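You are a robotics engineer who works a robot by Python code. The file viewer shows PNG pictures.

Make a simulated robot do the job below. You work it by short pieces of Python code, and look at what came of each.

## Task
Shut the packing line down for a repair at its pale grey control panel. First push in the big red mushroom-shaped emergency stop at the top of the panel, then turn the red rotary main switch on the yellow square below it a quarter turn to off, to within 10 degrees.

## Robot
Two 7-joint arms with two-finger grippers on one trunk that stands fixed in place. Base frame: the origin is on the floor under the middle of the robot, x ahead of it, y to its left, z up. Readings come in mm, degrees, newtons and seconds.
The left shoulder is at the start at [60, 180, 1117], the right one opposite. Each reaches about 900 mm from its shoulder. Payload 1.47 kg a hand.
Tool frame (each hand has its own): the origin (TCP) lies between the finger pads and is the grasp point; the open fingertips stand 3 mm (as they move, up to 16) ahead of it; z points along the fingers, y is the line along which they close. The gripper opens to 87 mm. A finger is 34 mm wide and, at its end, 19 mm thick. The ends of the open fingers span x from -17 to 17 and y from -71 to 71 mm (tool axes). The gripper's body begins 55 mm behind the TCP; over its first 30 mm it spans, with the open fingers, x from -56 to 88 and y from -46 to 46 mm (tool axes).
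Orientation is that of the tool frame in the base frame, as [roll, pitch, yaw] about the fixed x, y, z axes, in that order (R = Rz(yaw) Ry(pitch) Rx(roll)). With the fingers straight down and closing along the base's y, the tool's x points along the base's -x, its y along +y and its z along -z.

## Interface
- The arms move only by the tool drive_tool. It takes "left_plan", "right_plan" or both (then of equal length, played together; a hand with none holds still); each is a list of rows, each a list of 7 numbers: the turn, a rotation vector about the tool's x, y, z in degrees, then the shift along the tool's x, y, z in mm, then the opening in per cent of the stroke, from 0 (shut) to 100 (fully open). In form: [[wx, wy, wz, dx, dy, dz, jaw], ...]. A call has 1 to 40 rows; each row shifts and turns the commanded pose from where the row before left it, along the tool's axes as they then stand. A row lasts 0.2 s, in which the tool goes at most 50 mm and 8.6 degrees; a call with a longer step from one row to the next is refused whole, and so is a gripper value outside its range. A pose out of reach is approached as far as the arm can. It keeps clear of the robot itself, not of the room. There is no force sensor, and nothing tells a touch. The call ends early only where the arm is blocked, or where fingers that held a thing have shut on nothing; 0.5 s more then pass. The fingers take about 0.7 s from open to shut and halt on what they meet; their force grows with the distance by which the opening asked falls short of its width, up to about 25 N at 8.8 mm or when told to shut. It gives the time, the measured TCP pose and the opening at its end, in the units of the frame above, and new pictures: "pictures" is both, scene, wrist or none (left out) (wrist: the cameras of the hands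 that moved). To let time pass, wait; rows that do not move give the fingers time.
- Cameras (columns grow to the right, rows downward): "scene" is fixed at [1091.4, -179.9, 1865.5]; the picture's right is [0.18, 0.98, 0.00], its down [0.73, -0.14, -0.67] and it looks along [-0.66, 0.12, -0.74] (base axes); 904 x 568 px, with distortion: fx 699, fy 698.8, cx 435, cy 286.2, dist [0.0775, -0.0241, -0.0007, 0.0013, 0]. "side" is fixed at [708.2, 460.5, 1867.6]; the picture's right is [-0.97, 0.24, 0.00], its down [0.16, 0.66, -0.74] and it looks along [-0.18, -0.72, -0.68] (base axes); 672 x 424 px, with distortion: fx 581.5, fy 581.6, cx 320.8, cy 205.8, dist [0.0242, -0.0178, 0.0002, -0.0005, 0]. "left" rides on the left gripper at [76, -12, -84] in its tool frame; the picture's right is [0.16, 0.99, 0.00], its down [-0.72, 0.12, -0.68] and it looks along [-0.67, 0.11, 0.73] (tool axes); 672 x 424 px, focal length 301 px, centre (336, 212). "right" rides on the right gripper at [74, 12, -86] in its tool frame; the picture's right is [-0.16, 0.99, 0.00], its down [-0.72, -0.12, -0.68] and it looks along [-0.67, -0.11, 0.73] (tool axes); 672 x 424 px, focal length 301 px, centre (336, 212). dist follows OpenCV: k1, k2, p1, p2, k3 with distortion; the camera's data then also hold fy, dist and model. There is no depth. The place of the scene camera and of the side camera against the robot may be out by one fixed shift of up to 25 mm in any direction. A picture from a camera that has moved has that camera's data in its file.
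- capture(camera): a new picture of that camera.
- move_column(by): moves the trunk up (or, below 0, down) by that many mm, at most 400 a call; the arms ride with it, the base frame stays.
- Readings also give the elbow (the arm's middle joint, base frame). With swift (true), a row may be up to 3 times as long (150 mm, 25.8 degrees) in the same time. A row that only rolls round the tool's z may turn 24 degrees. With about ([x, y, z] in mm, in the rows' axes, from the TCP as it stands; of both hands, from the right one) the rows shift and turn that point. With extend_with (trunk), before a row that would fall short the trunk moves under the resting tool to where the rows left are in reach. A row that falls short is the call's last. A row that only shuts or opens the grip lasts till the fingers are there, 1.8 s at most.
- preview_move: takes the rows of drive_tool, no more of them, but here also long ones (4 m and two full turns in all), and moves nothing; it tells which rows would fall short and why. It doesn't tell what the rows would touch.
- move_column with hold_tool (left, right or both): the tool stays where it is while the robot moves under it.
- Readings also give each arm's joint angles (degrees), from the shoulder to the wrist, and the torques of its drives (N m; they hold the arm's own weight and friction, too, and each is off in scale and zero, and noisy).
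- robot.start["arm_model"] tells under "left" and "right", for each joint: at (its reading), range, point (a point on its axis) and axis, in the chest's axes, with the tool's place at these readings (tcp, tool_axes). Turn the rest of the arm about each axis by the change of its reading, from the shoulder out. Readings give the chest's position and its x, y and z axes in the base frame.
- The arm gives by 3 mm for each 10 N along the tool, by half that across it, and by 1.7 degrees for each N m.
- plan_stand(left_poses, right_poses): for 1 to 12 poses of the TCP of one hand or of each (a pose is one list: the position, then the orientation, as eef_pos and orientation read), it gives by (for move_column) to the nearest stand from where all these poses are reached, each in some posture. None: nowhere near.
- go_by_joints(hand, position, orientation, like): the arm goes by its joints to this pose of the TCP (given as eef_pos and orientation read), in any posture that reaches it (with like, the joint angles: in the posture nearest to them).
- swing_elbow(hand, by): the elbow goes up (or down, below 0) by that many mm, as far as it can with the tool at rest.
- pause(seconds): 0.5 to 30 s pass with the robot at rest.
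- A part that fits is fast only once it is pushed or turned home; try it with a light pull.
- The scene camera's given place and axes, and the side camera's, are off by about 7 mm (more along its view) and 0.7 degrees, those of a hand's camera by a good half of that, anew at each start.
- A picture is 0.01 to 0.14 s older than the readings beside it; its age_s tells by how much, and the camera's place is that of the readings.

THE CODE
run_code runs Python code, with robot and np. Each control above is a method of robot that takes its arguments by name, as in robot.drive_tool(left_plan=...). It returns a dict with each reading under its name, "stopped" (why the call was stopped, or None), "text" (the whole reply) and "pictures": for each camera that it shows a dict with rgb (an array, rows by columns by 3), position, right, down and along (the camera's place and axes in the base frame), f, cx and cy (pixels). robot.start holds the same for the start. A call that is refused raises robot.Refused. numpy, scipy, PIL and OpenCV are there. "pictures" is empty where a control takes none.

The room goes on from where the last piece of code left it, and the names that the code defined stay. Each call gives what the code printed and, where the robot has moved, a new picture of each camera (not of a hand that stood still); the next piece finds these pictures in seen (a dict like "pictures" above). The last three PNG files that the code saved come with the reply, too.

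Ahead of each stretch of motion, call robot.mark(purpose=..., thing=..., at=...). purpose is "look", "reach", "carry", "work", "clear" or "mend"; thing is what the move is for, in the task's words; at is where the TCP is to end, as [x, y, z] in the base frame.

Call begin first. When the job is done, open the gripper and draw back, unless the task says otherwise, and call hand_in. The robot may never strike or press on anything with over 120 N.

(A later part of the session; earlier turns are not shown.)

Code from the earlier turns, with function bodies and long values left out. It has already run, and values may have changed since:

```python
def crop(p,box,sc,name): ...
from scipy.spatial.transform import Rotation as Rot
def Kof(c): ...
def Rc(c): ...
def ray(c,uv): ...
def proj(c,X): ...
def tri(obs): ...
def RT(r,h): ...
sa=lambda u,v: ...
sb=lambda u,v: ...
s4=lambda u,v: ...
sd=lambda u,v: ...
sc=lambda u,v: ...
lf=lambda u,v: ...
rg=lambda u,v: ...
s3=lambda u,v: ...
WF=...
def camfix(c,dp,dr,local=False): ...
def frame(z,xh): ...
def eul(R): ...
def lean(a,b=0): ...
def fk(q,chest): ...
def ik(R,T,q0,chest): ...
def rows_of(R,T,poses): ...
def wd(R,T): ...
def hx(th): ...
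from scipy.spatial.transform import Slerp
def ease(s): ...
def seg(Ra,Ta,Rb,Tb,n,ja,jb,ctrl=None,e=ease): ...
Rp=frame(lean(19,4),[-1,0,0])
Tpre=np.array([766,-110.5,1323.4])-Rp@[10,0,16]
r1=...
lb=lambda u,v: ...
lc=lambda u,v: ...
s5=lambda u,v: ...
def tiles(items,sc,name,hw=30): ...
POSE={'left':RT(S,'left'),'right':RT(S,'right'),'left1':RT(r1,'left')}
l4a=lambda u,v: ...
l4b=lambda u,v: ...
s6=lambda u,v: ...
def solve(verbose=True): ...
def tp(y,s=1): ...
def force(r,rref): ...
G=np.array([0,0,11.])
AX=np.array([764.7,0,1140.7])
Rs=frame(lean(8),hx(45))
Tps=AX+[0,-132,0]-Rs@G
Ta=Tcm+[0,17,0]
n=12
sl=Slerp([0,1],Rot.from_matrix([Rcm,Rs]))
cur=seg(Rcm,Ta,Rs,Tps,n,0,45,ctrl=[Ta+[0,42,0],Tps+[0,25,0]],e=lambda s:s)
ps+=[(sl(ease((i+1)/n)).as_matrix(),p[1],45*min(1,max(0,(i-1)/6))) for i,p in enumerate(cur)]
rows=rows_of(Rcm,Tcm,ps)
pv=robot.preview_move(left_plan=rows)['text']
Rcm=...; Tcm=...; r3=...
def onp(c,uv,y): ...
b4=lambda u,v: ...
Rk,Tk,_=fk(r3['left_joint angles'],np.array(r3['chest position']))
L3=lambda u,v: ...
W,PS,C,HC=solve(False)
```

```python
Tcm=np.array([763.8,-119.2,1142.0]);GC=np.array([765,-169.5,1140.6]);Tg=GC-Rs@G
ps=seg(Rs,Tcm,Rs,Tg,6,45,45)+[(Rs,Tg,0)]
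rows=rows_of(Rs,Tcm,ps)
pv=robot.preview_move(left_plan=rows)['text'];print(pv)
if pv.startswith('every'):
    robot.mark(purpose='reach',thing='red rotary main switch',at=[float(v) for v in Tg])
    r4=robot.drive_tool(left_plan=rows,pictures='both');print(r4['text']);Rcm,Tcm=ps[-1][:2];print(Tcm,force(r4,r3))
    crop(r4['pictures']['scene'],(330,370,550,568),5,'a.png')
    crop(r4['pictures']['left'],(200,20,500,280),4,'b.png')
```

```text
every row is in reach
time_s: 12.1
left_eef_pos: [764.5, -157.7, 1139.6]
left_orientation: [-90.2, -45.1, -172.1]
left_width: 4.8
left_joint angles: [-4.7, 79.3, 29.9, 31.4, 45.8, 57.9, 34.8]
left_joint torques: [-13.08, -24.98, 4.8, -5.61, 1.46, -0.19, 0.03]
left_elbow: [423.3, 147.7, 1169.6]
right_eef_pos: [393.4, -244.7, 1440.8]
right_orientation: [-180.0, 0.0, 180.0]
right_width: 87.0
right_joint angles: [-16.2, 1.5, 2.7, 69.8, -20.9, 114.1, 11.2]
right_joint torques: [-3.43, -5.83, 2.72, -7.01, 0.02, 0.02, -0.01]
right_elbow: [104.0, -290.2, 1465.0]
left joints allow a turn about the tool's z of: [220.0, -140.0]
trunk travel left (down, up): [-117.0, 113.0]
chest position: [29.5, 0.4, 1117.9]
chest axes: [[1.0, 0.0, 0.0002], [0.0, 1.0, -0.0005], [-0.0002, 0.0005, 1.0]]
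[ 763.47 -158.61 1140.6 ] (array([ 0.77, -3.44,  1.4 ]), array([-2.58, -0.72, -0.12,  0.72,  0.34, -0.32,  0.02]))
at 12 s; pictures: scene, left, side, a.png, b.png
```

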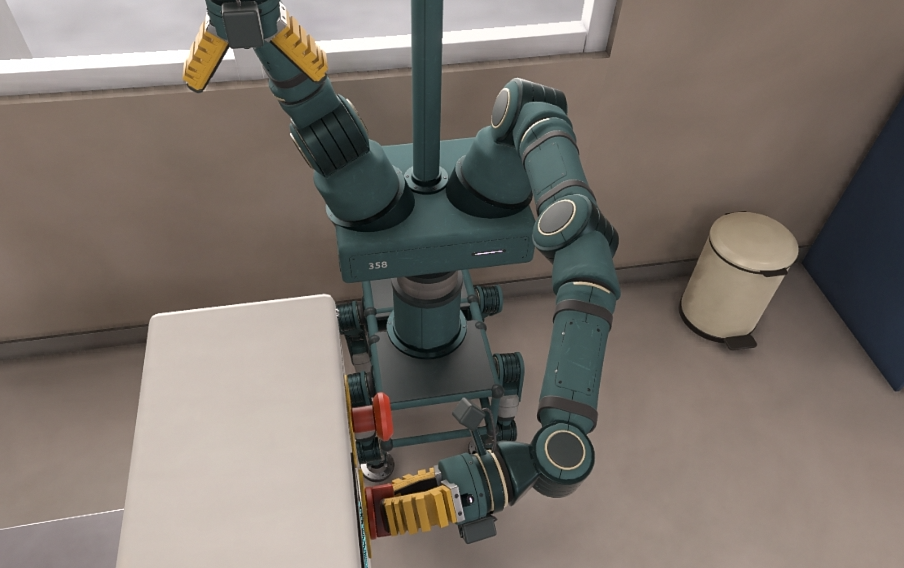

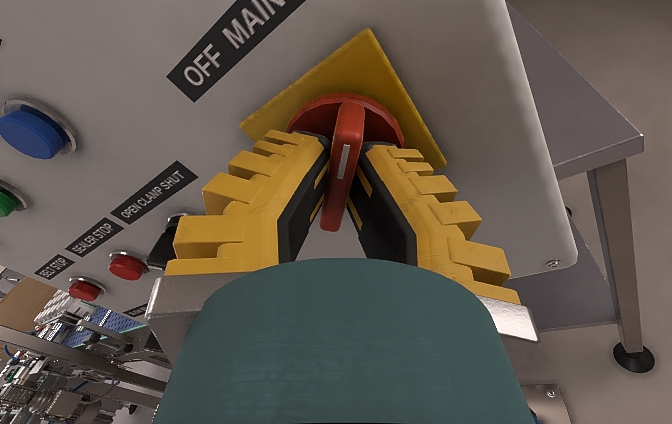

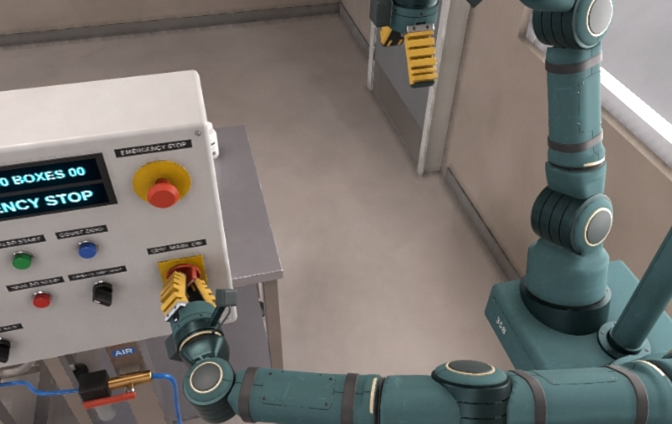

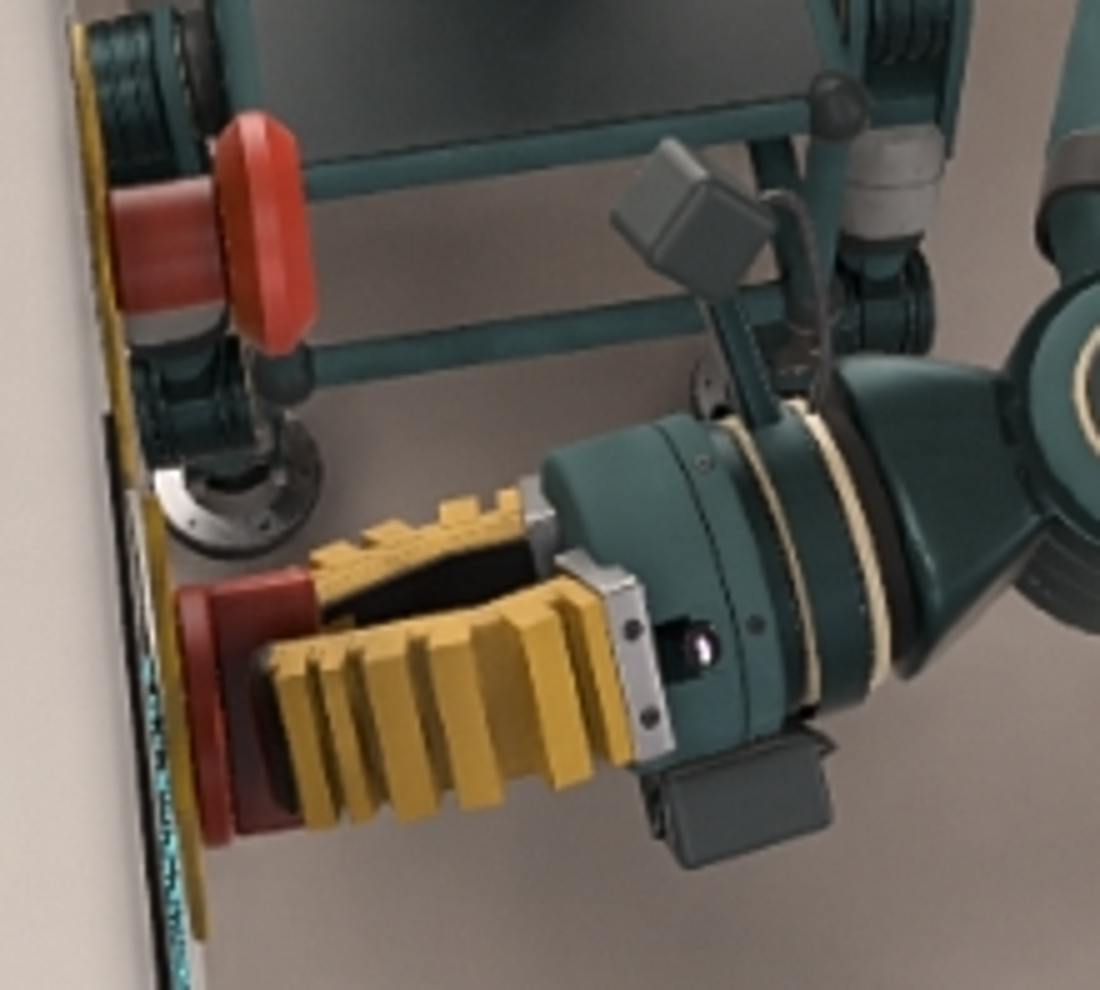

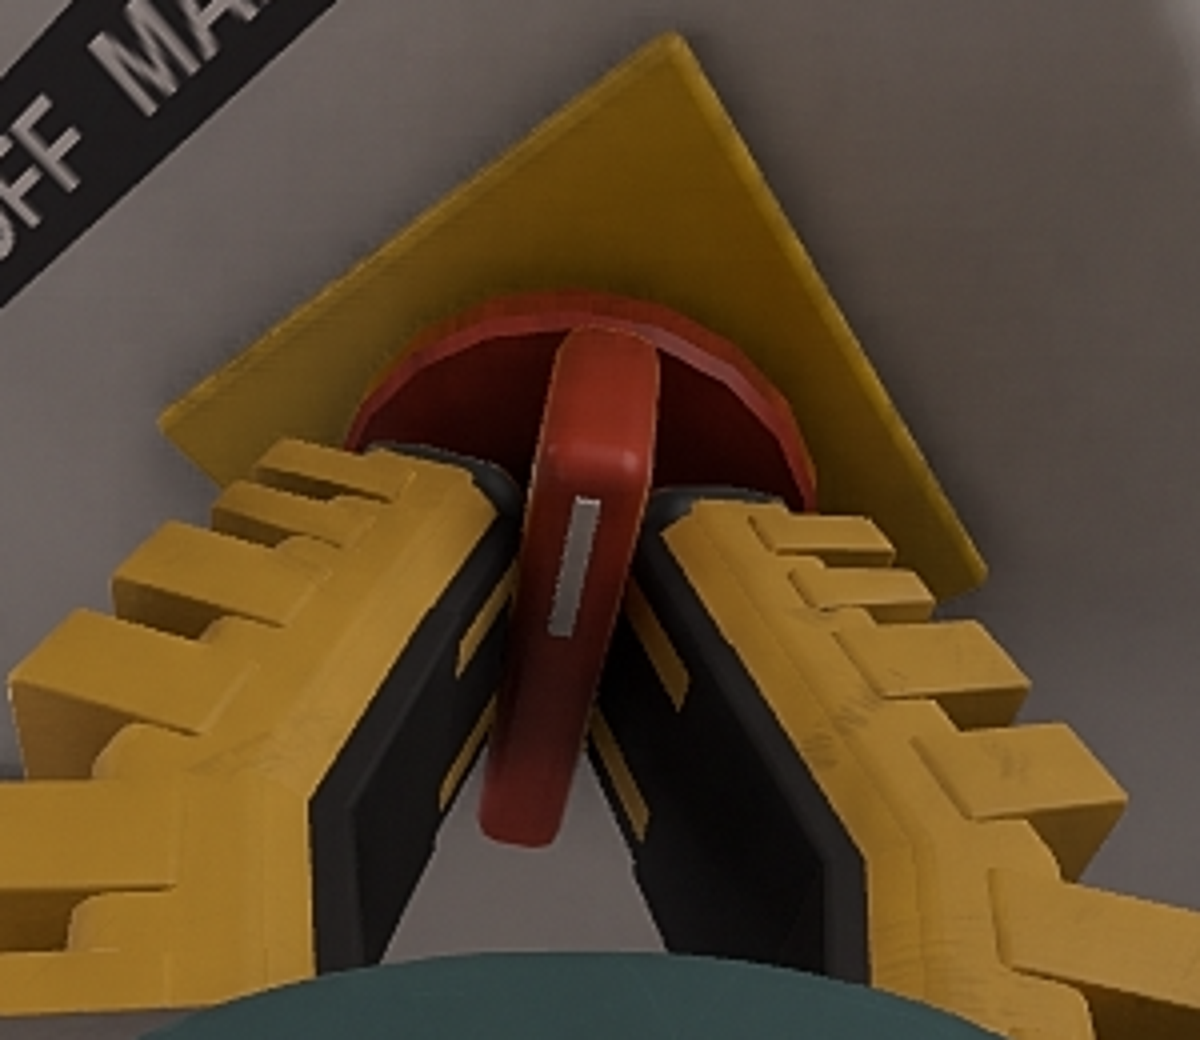

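```python
steps=[2,4,6,8,8,8,8,8,8,8,8,7,5,3]
rows=[[0,0,-s,0,0,0,0] for s in steps]
Re=Rcm@Rot.from_euler('z',-sum(steps),degrees=True).as_matrix();print(sum(steps),Re[:,0])
pv=robot.preview_move(left_plan=rows)['text'];print(pv)
if pv.startswith('every') and Re[0,0]>.6 and Re[2,0]>.6:
    robot.mark(purpose='work',thing='red rotary main switch',at=[float(v) for v in Tg])
    r5=robot.drive_tool(left_plan=rows,pictures='both');print(r5['text']);Rcm=Re;print(eul(Re),force(r5,r4))
    crop(r5['pictures']['scene'],(330,370,550,568),5,'a.png')
    crop(r5['pictures']['left'],(200,20,500,280),4,'b.png')
```

```text
91 [0.72 0.1  0.69]
every row is in reach
time_s: 15.2
left_eef_pos: [764.2, -157.9, 1139.3]
left_orientation: [90.3, -44.6, 7.9]
left_width: 4.8
left_joint angles: [-6.4, 77.8, 22.0, 32.8, 54.5, 58.8, 122.9]
left_joint torques: [-13.75, -25.25, 5.9, -6.16, 1.86, 0.46, 0.11]
left_elbow: [418.3, 143.4, 1179.1]
right_eef_pos: [393.9, -244.9, 1440.6]
right_orientation: [-180.0, 0.0, 180.0]
right_width: 87.0
right_joint angles: [-16.2, 1.5, 2.7, 69.7, -20.9, 114.1, 11.2]
right_joint torques: [-3.42, -6.05, 2.66, -6.8, 0.03, 0.02, 0.0]
right_elbow: [104.0, -290.2, 1465.0]
left joints allow a turn about the tool's z of: [310.0, -50.0]
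trunk travel left (down, up): [-117.0, 113.0]
chest position: [29.9, 0.3, 1117.9]
chest axes: [[1.0, 0.0, -0.0002], [0.0, 1.0, -0.0004], [0.0002, 0.0004, 1.0]]
[ 90.   -43.72   8.  ] (array([-1.05, -0.27,  1.3 ]), array([-0.67, -0.27,  1.1 , -0.55,  0.4 ,  0.65,  0.08]))
at 15 s; pictures: scene, left, side, a.png, b.png
```

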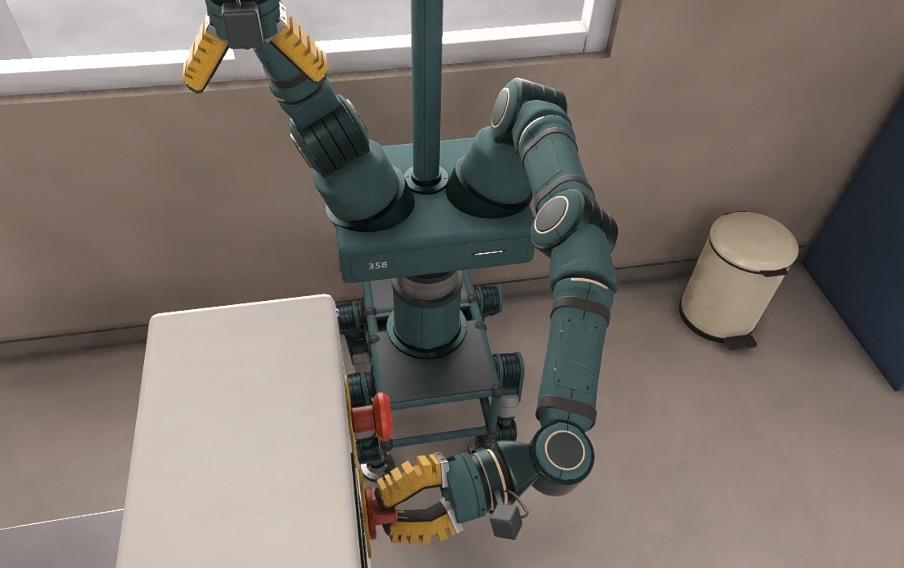

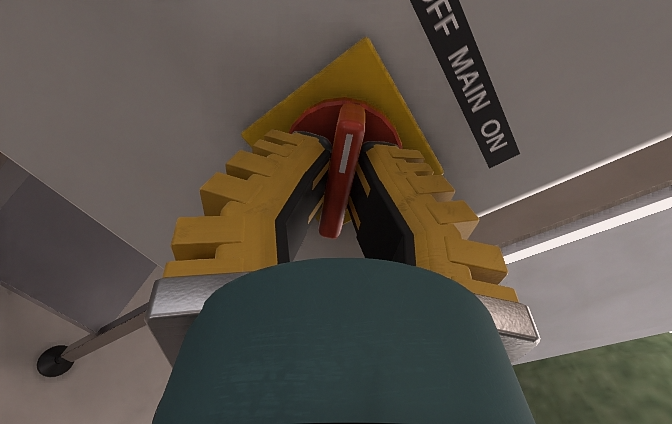

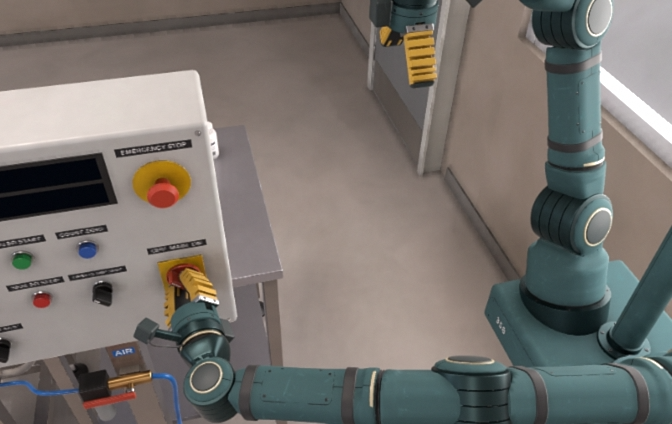

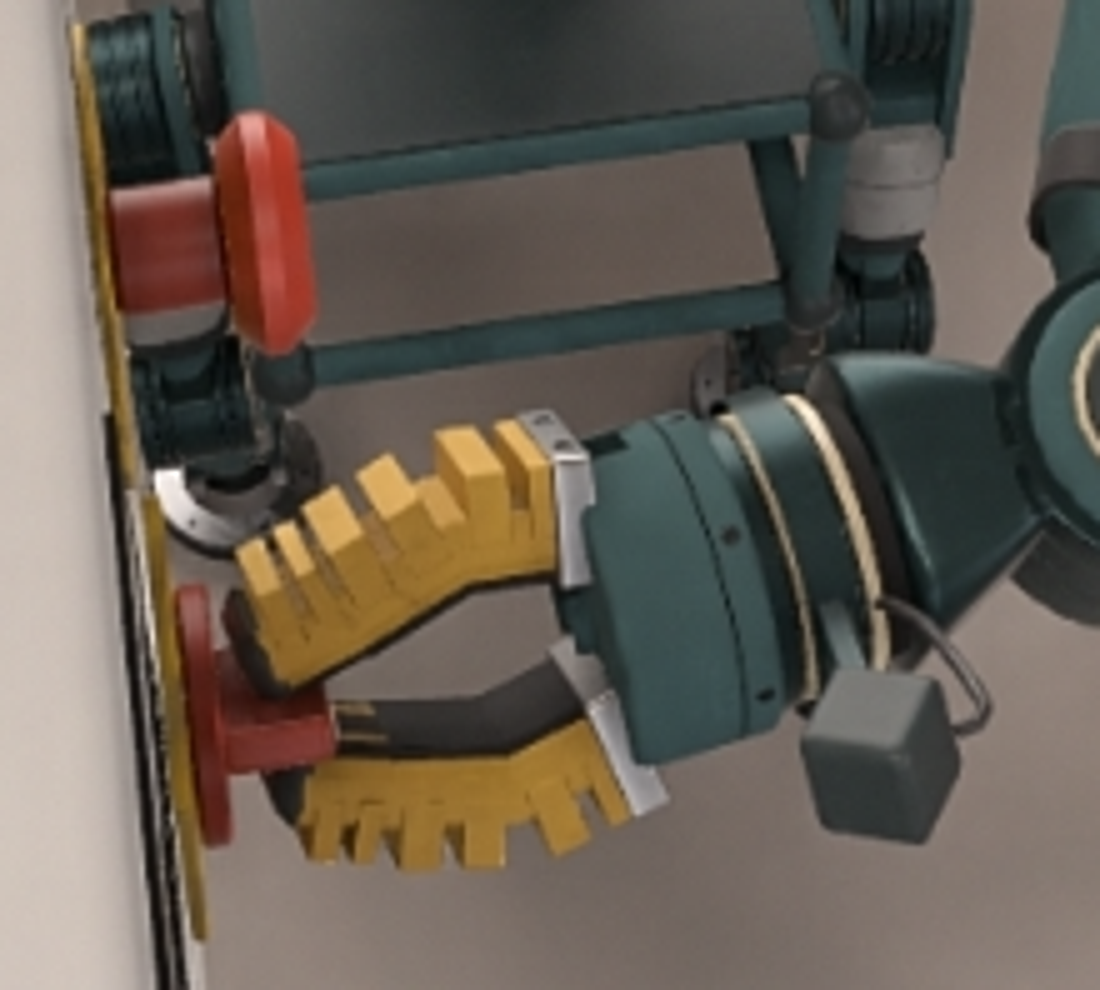

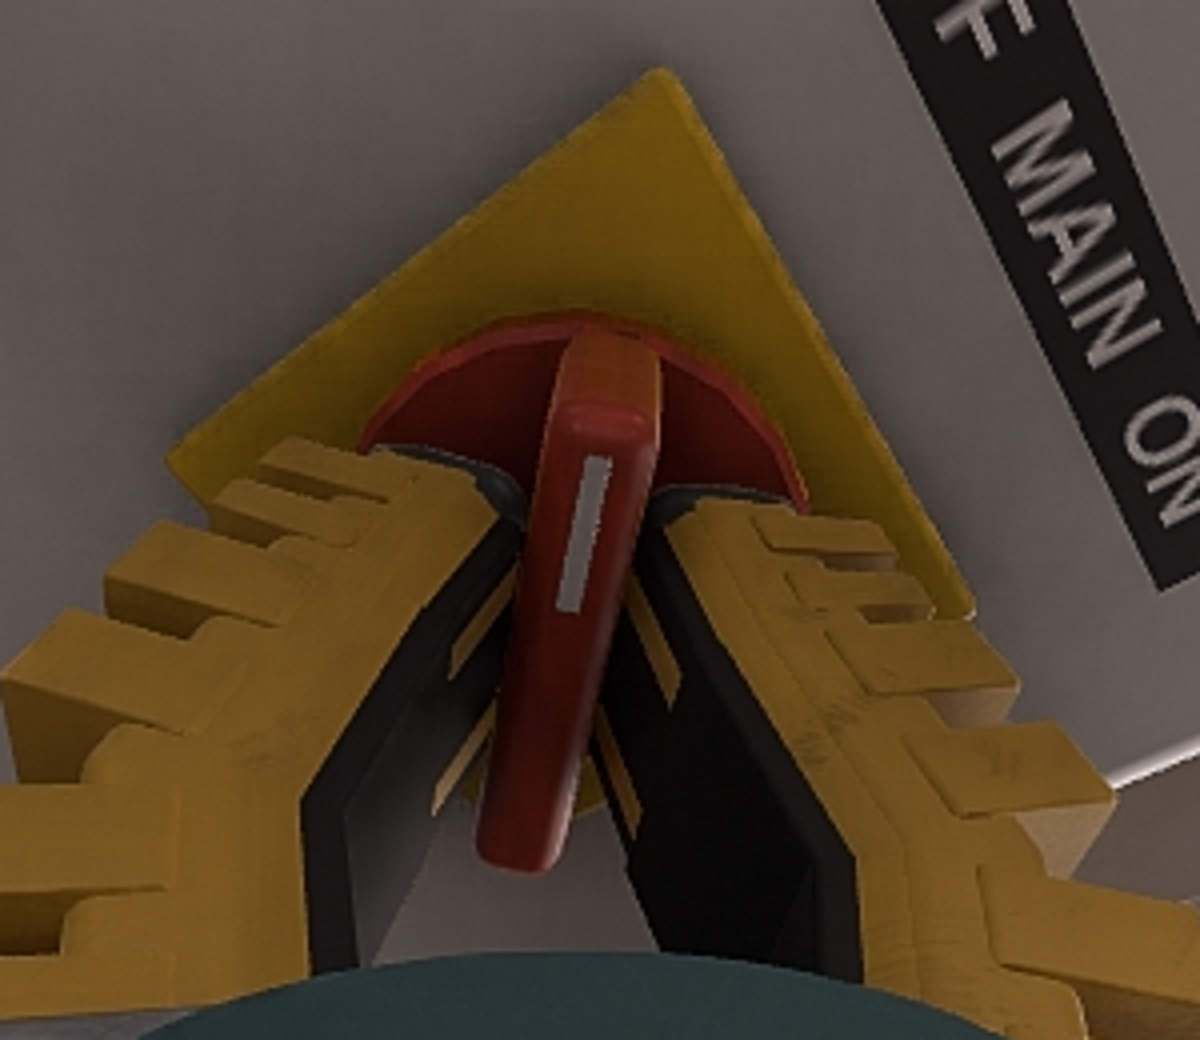

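```python
c=HC(*RT(r5,'left'));d=onp(c,b4(599,458),-156.5)-onp(c,b4(515,868),-157);ang=np.degrees(np.arctan2(-d[0],d[2]));print('angle',ang)
rows=[[0,0,0,0,0,0,45]]+[[0,0,0,0,0,-s,j] for s,j in ((5,45),(12,45),(20,55),(26,75),(26,95),(22,100),(14,100),(5,100))]
pv=robot.preview_move(left_plan=rows)['text'];print(pv)
if pv.startswith('every') and abs(ang+45)<4:
    robot.mark(purpose='clear',thing='red rotary main switch',at=[float(v) for v in Tg-130*Rcm[:,2]])
    r6=robot.drive_tool(left_plan=rows,pictures='both');print(r6['text'])
    crop(r6['pictures']['scene'],(330,370,550,568),5,'a.png')
    crop(r6['pictures']['left'],(200,0,500,260),4,'b.png')
    crop(robot.capture(camera='side')['pictures']['side'],(100,120,250,330),6,'c.png')
```

```text
angle -44.36549316892954
every row is in reach
time_s: 17.9
left_eef_pos: [745.5, -32.3, 1140.9]
left_orientation: [90.2, -43.9, 7.9]
left_width: 87.1
left_joint angles: [7.6, 65.0, 23.6, 53.4, 55.7, 62.8, 115.3]
left_joint torques: [-10.3, -23.22, 5.42, -6.28, 1.14, 0.46, 0.05]
left_elbow: [402.5, 250.0, 1224.1]
right_eef_pos: [394.5, -246.7, 1441.2]
right_orientation: [-180.0, 0.0, 180.0]
right_width: 87.0
right_joint angles: [-16.2, 1.5, 2.7, 69.8, -20.9, 114.0, 11.2]
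right_joint torques: [-3.46, -5.93, 2.65, -6.87, 0.04, 0.06, -0.01]
right_elbow: [104.0, -290.2, 1465.0]
left joints allow a turn about the tool's z of: [320.0, -60.0]
trunk travel left (down, up): [-117.0, 113.0]
chest position: [29.7, 0.0, 1117.9]
chest axes: [[1.0, 0.0, 0.0], [0.0, 1.0, 0.0], [0.0, 0.0, 1.0]]
at 18 s; pictures: scene, left, side, a.png, b.png, c.png
```

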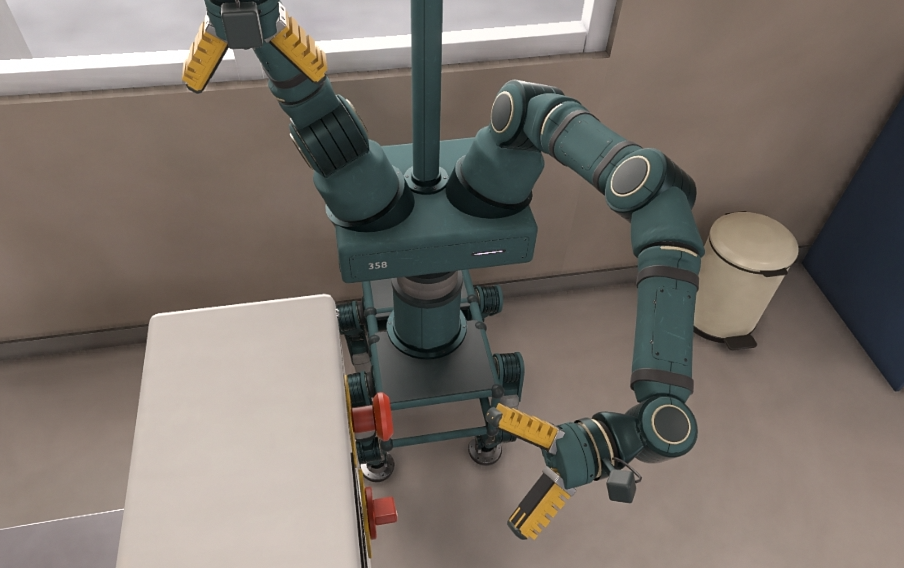

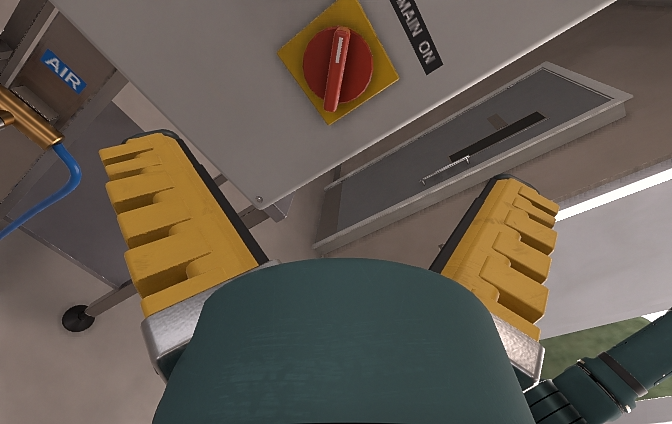

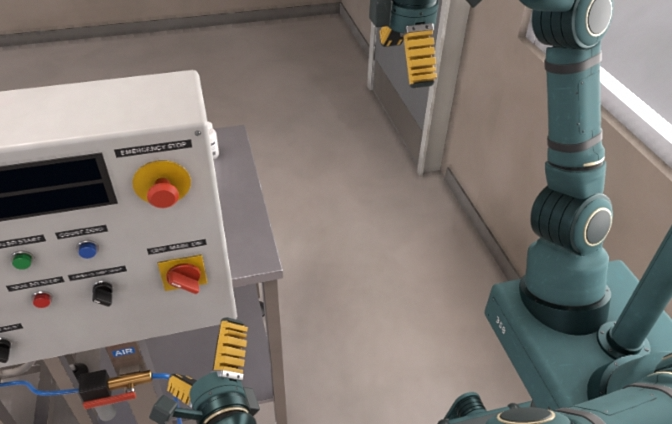

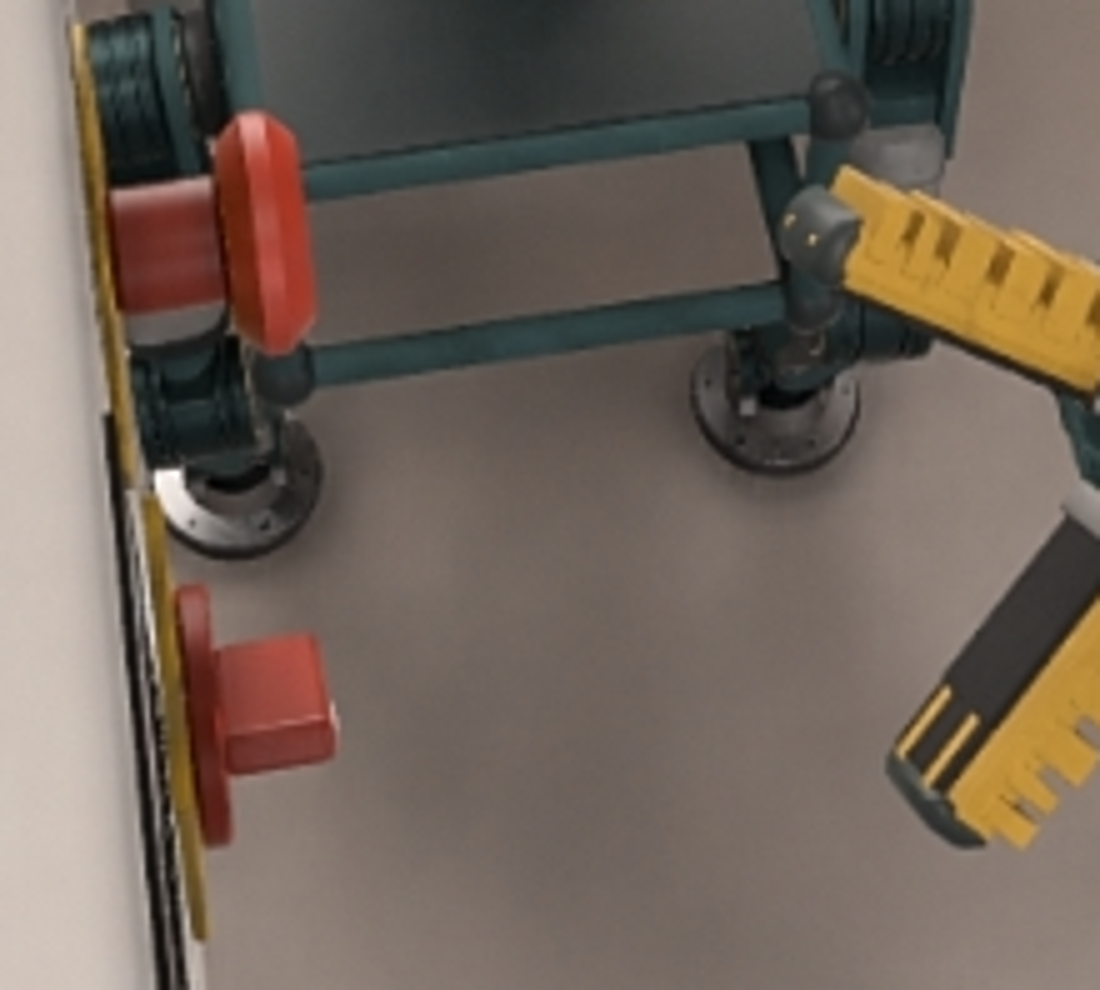

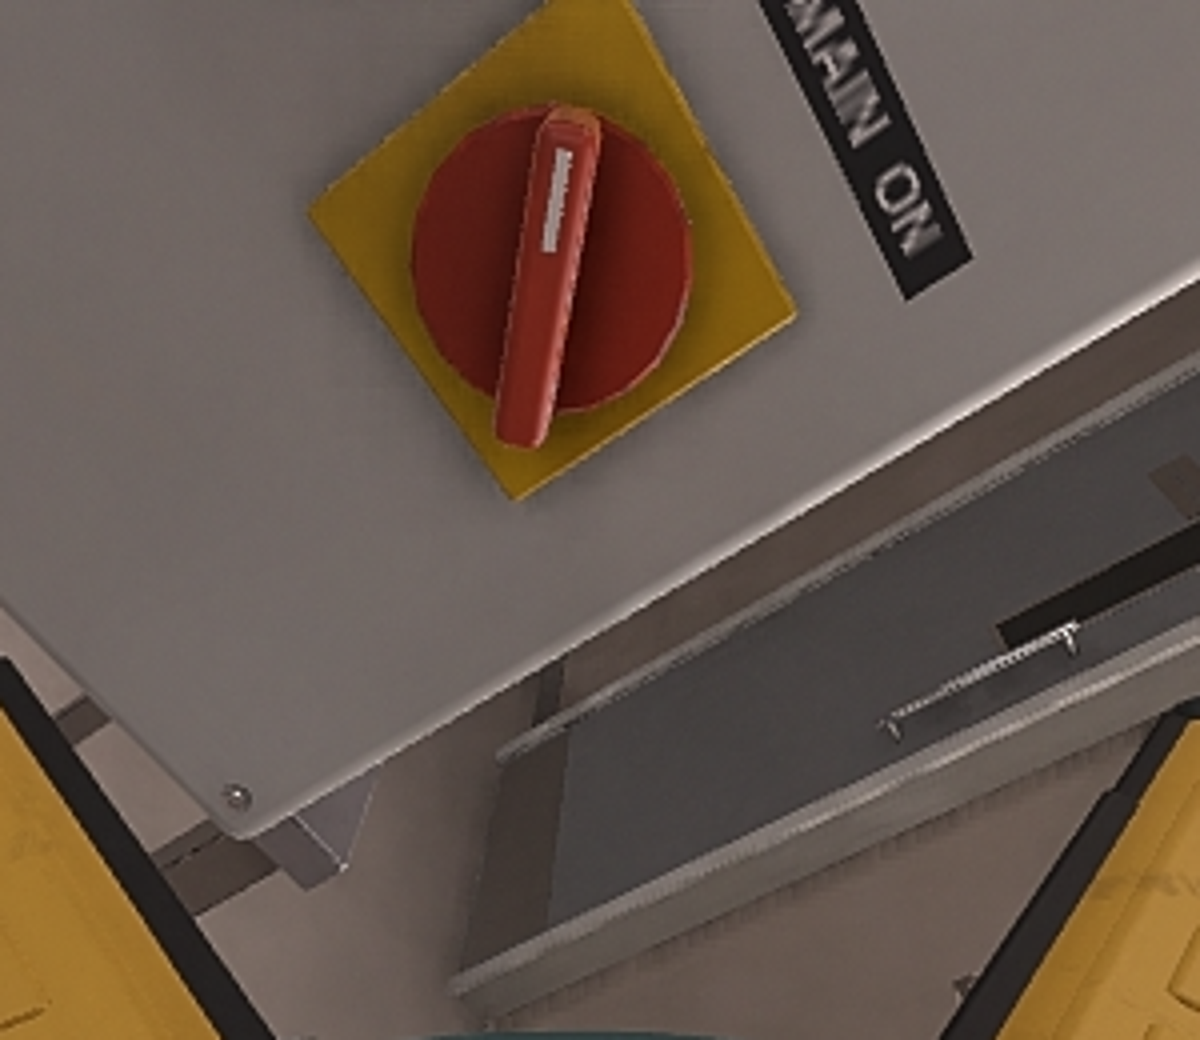

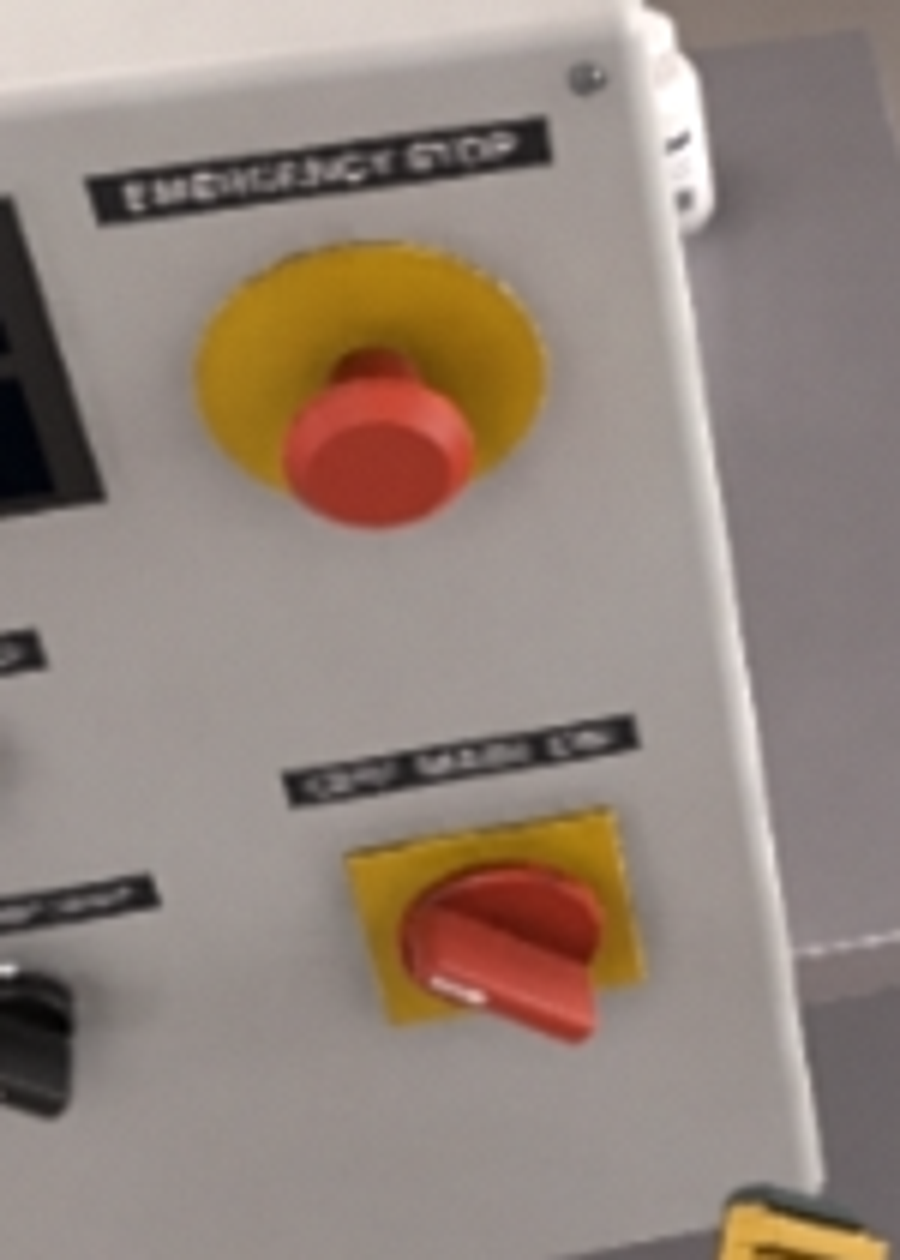

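```python
c=HC(*RT(r6,'left'));d=onp(c,b4(564,151),-156.5)-onp(c,b4(519,445),-157);a=np.degrees(np.arctan2(-d[0],d[2]));print('final',a,'turned',44.6-a)
```

```text
final -45.556723086104974 turned 90.15672308610498
at 18 s; pictures: none, as the robot has not moved
```

Request:
hand_in()

```text
Handed in.
```

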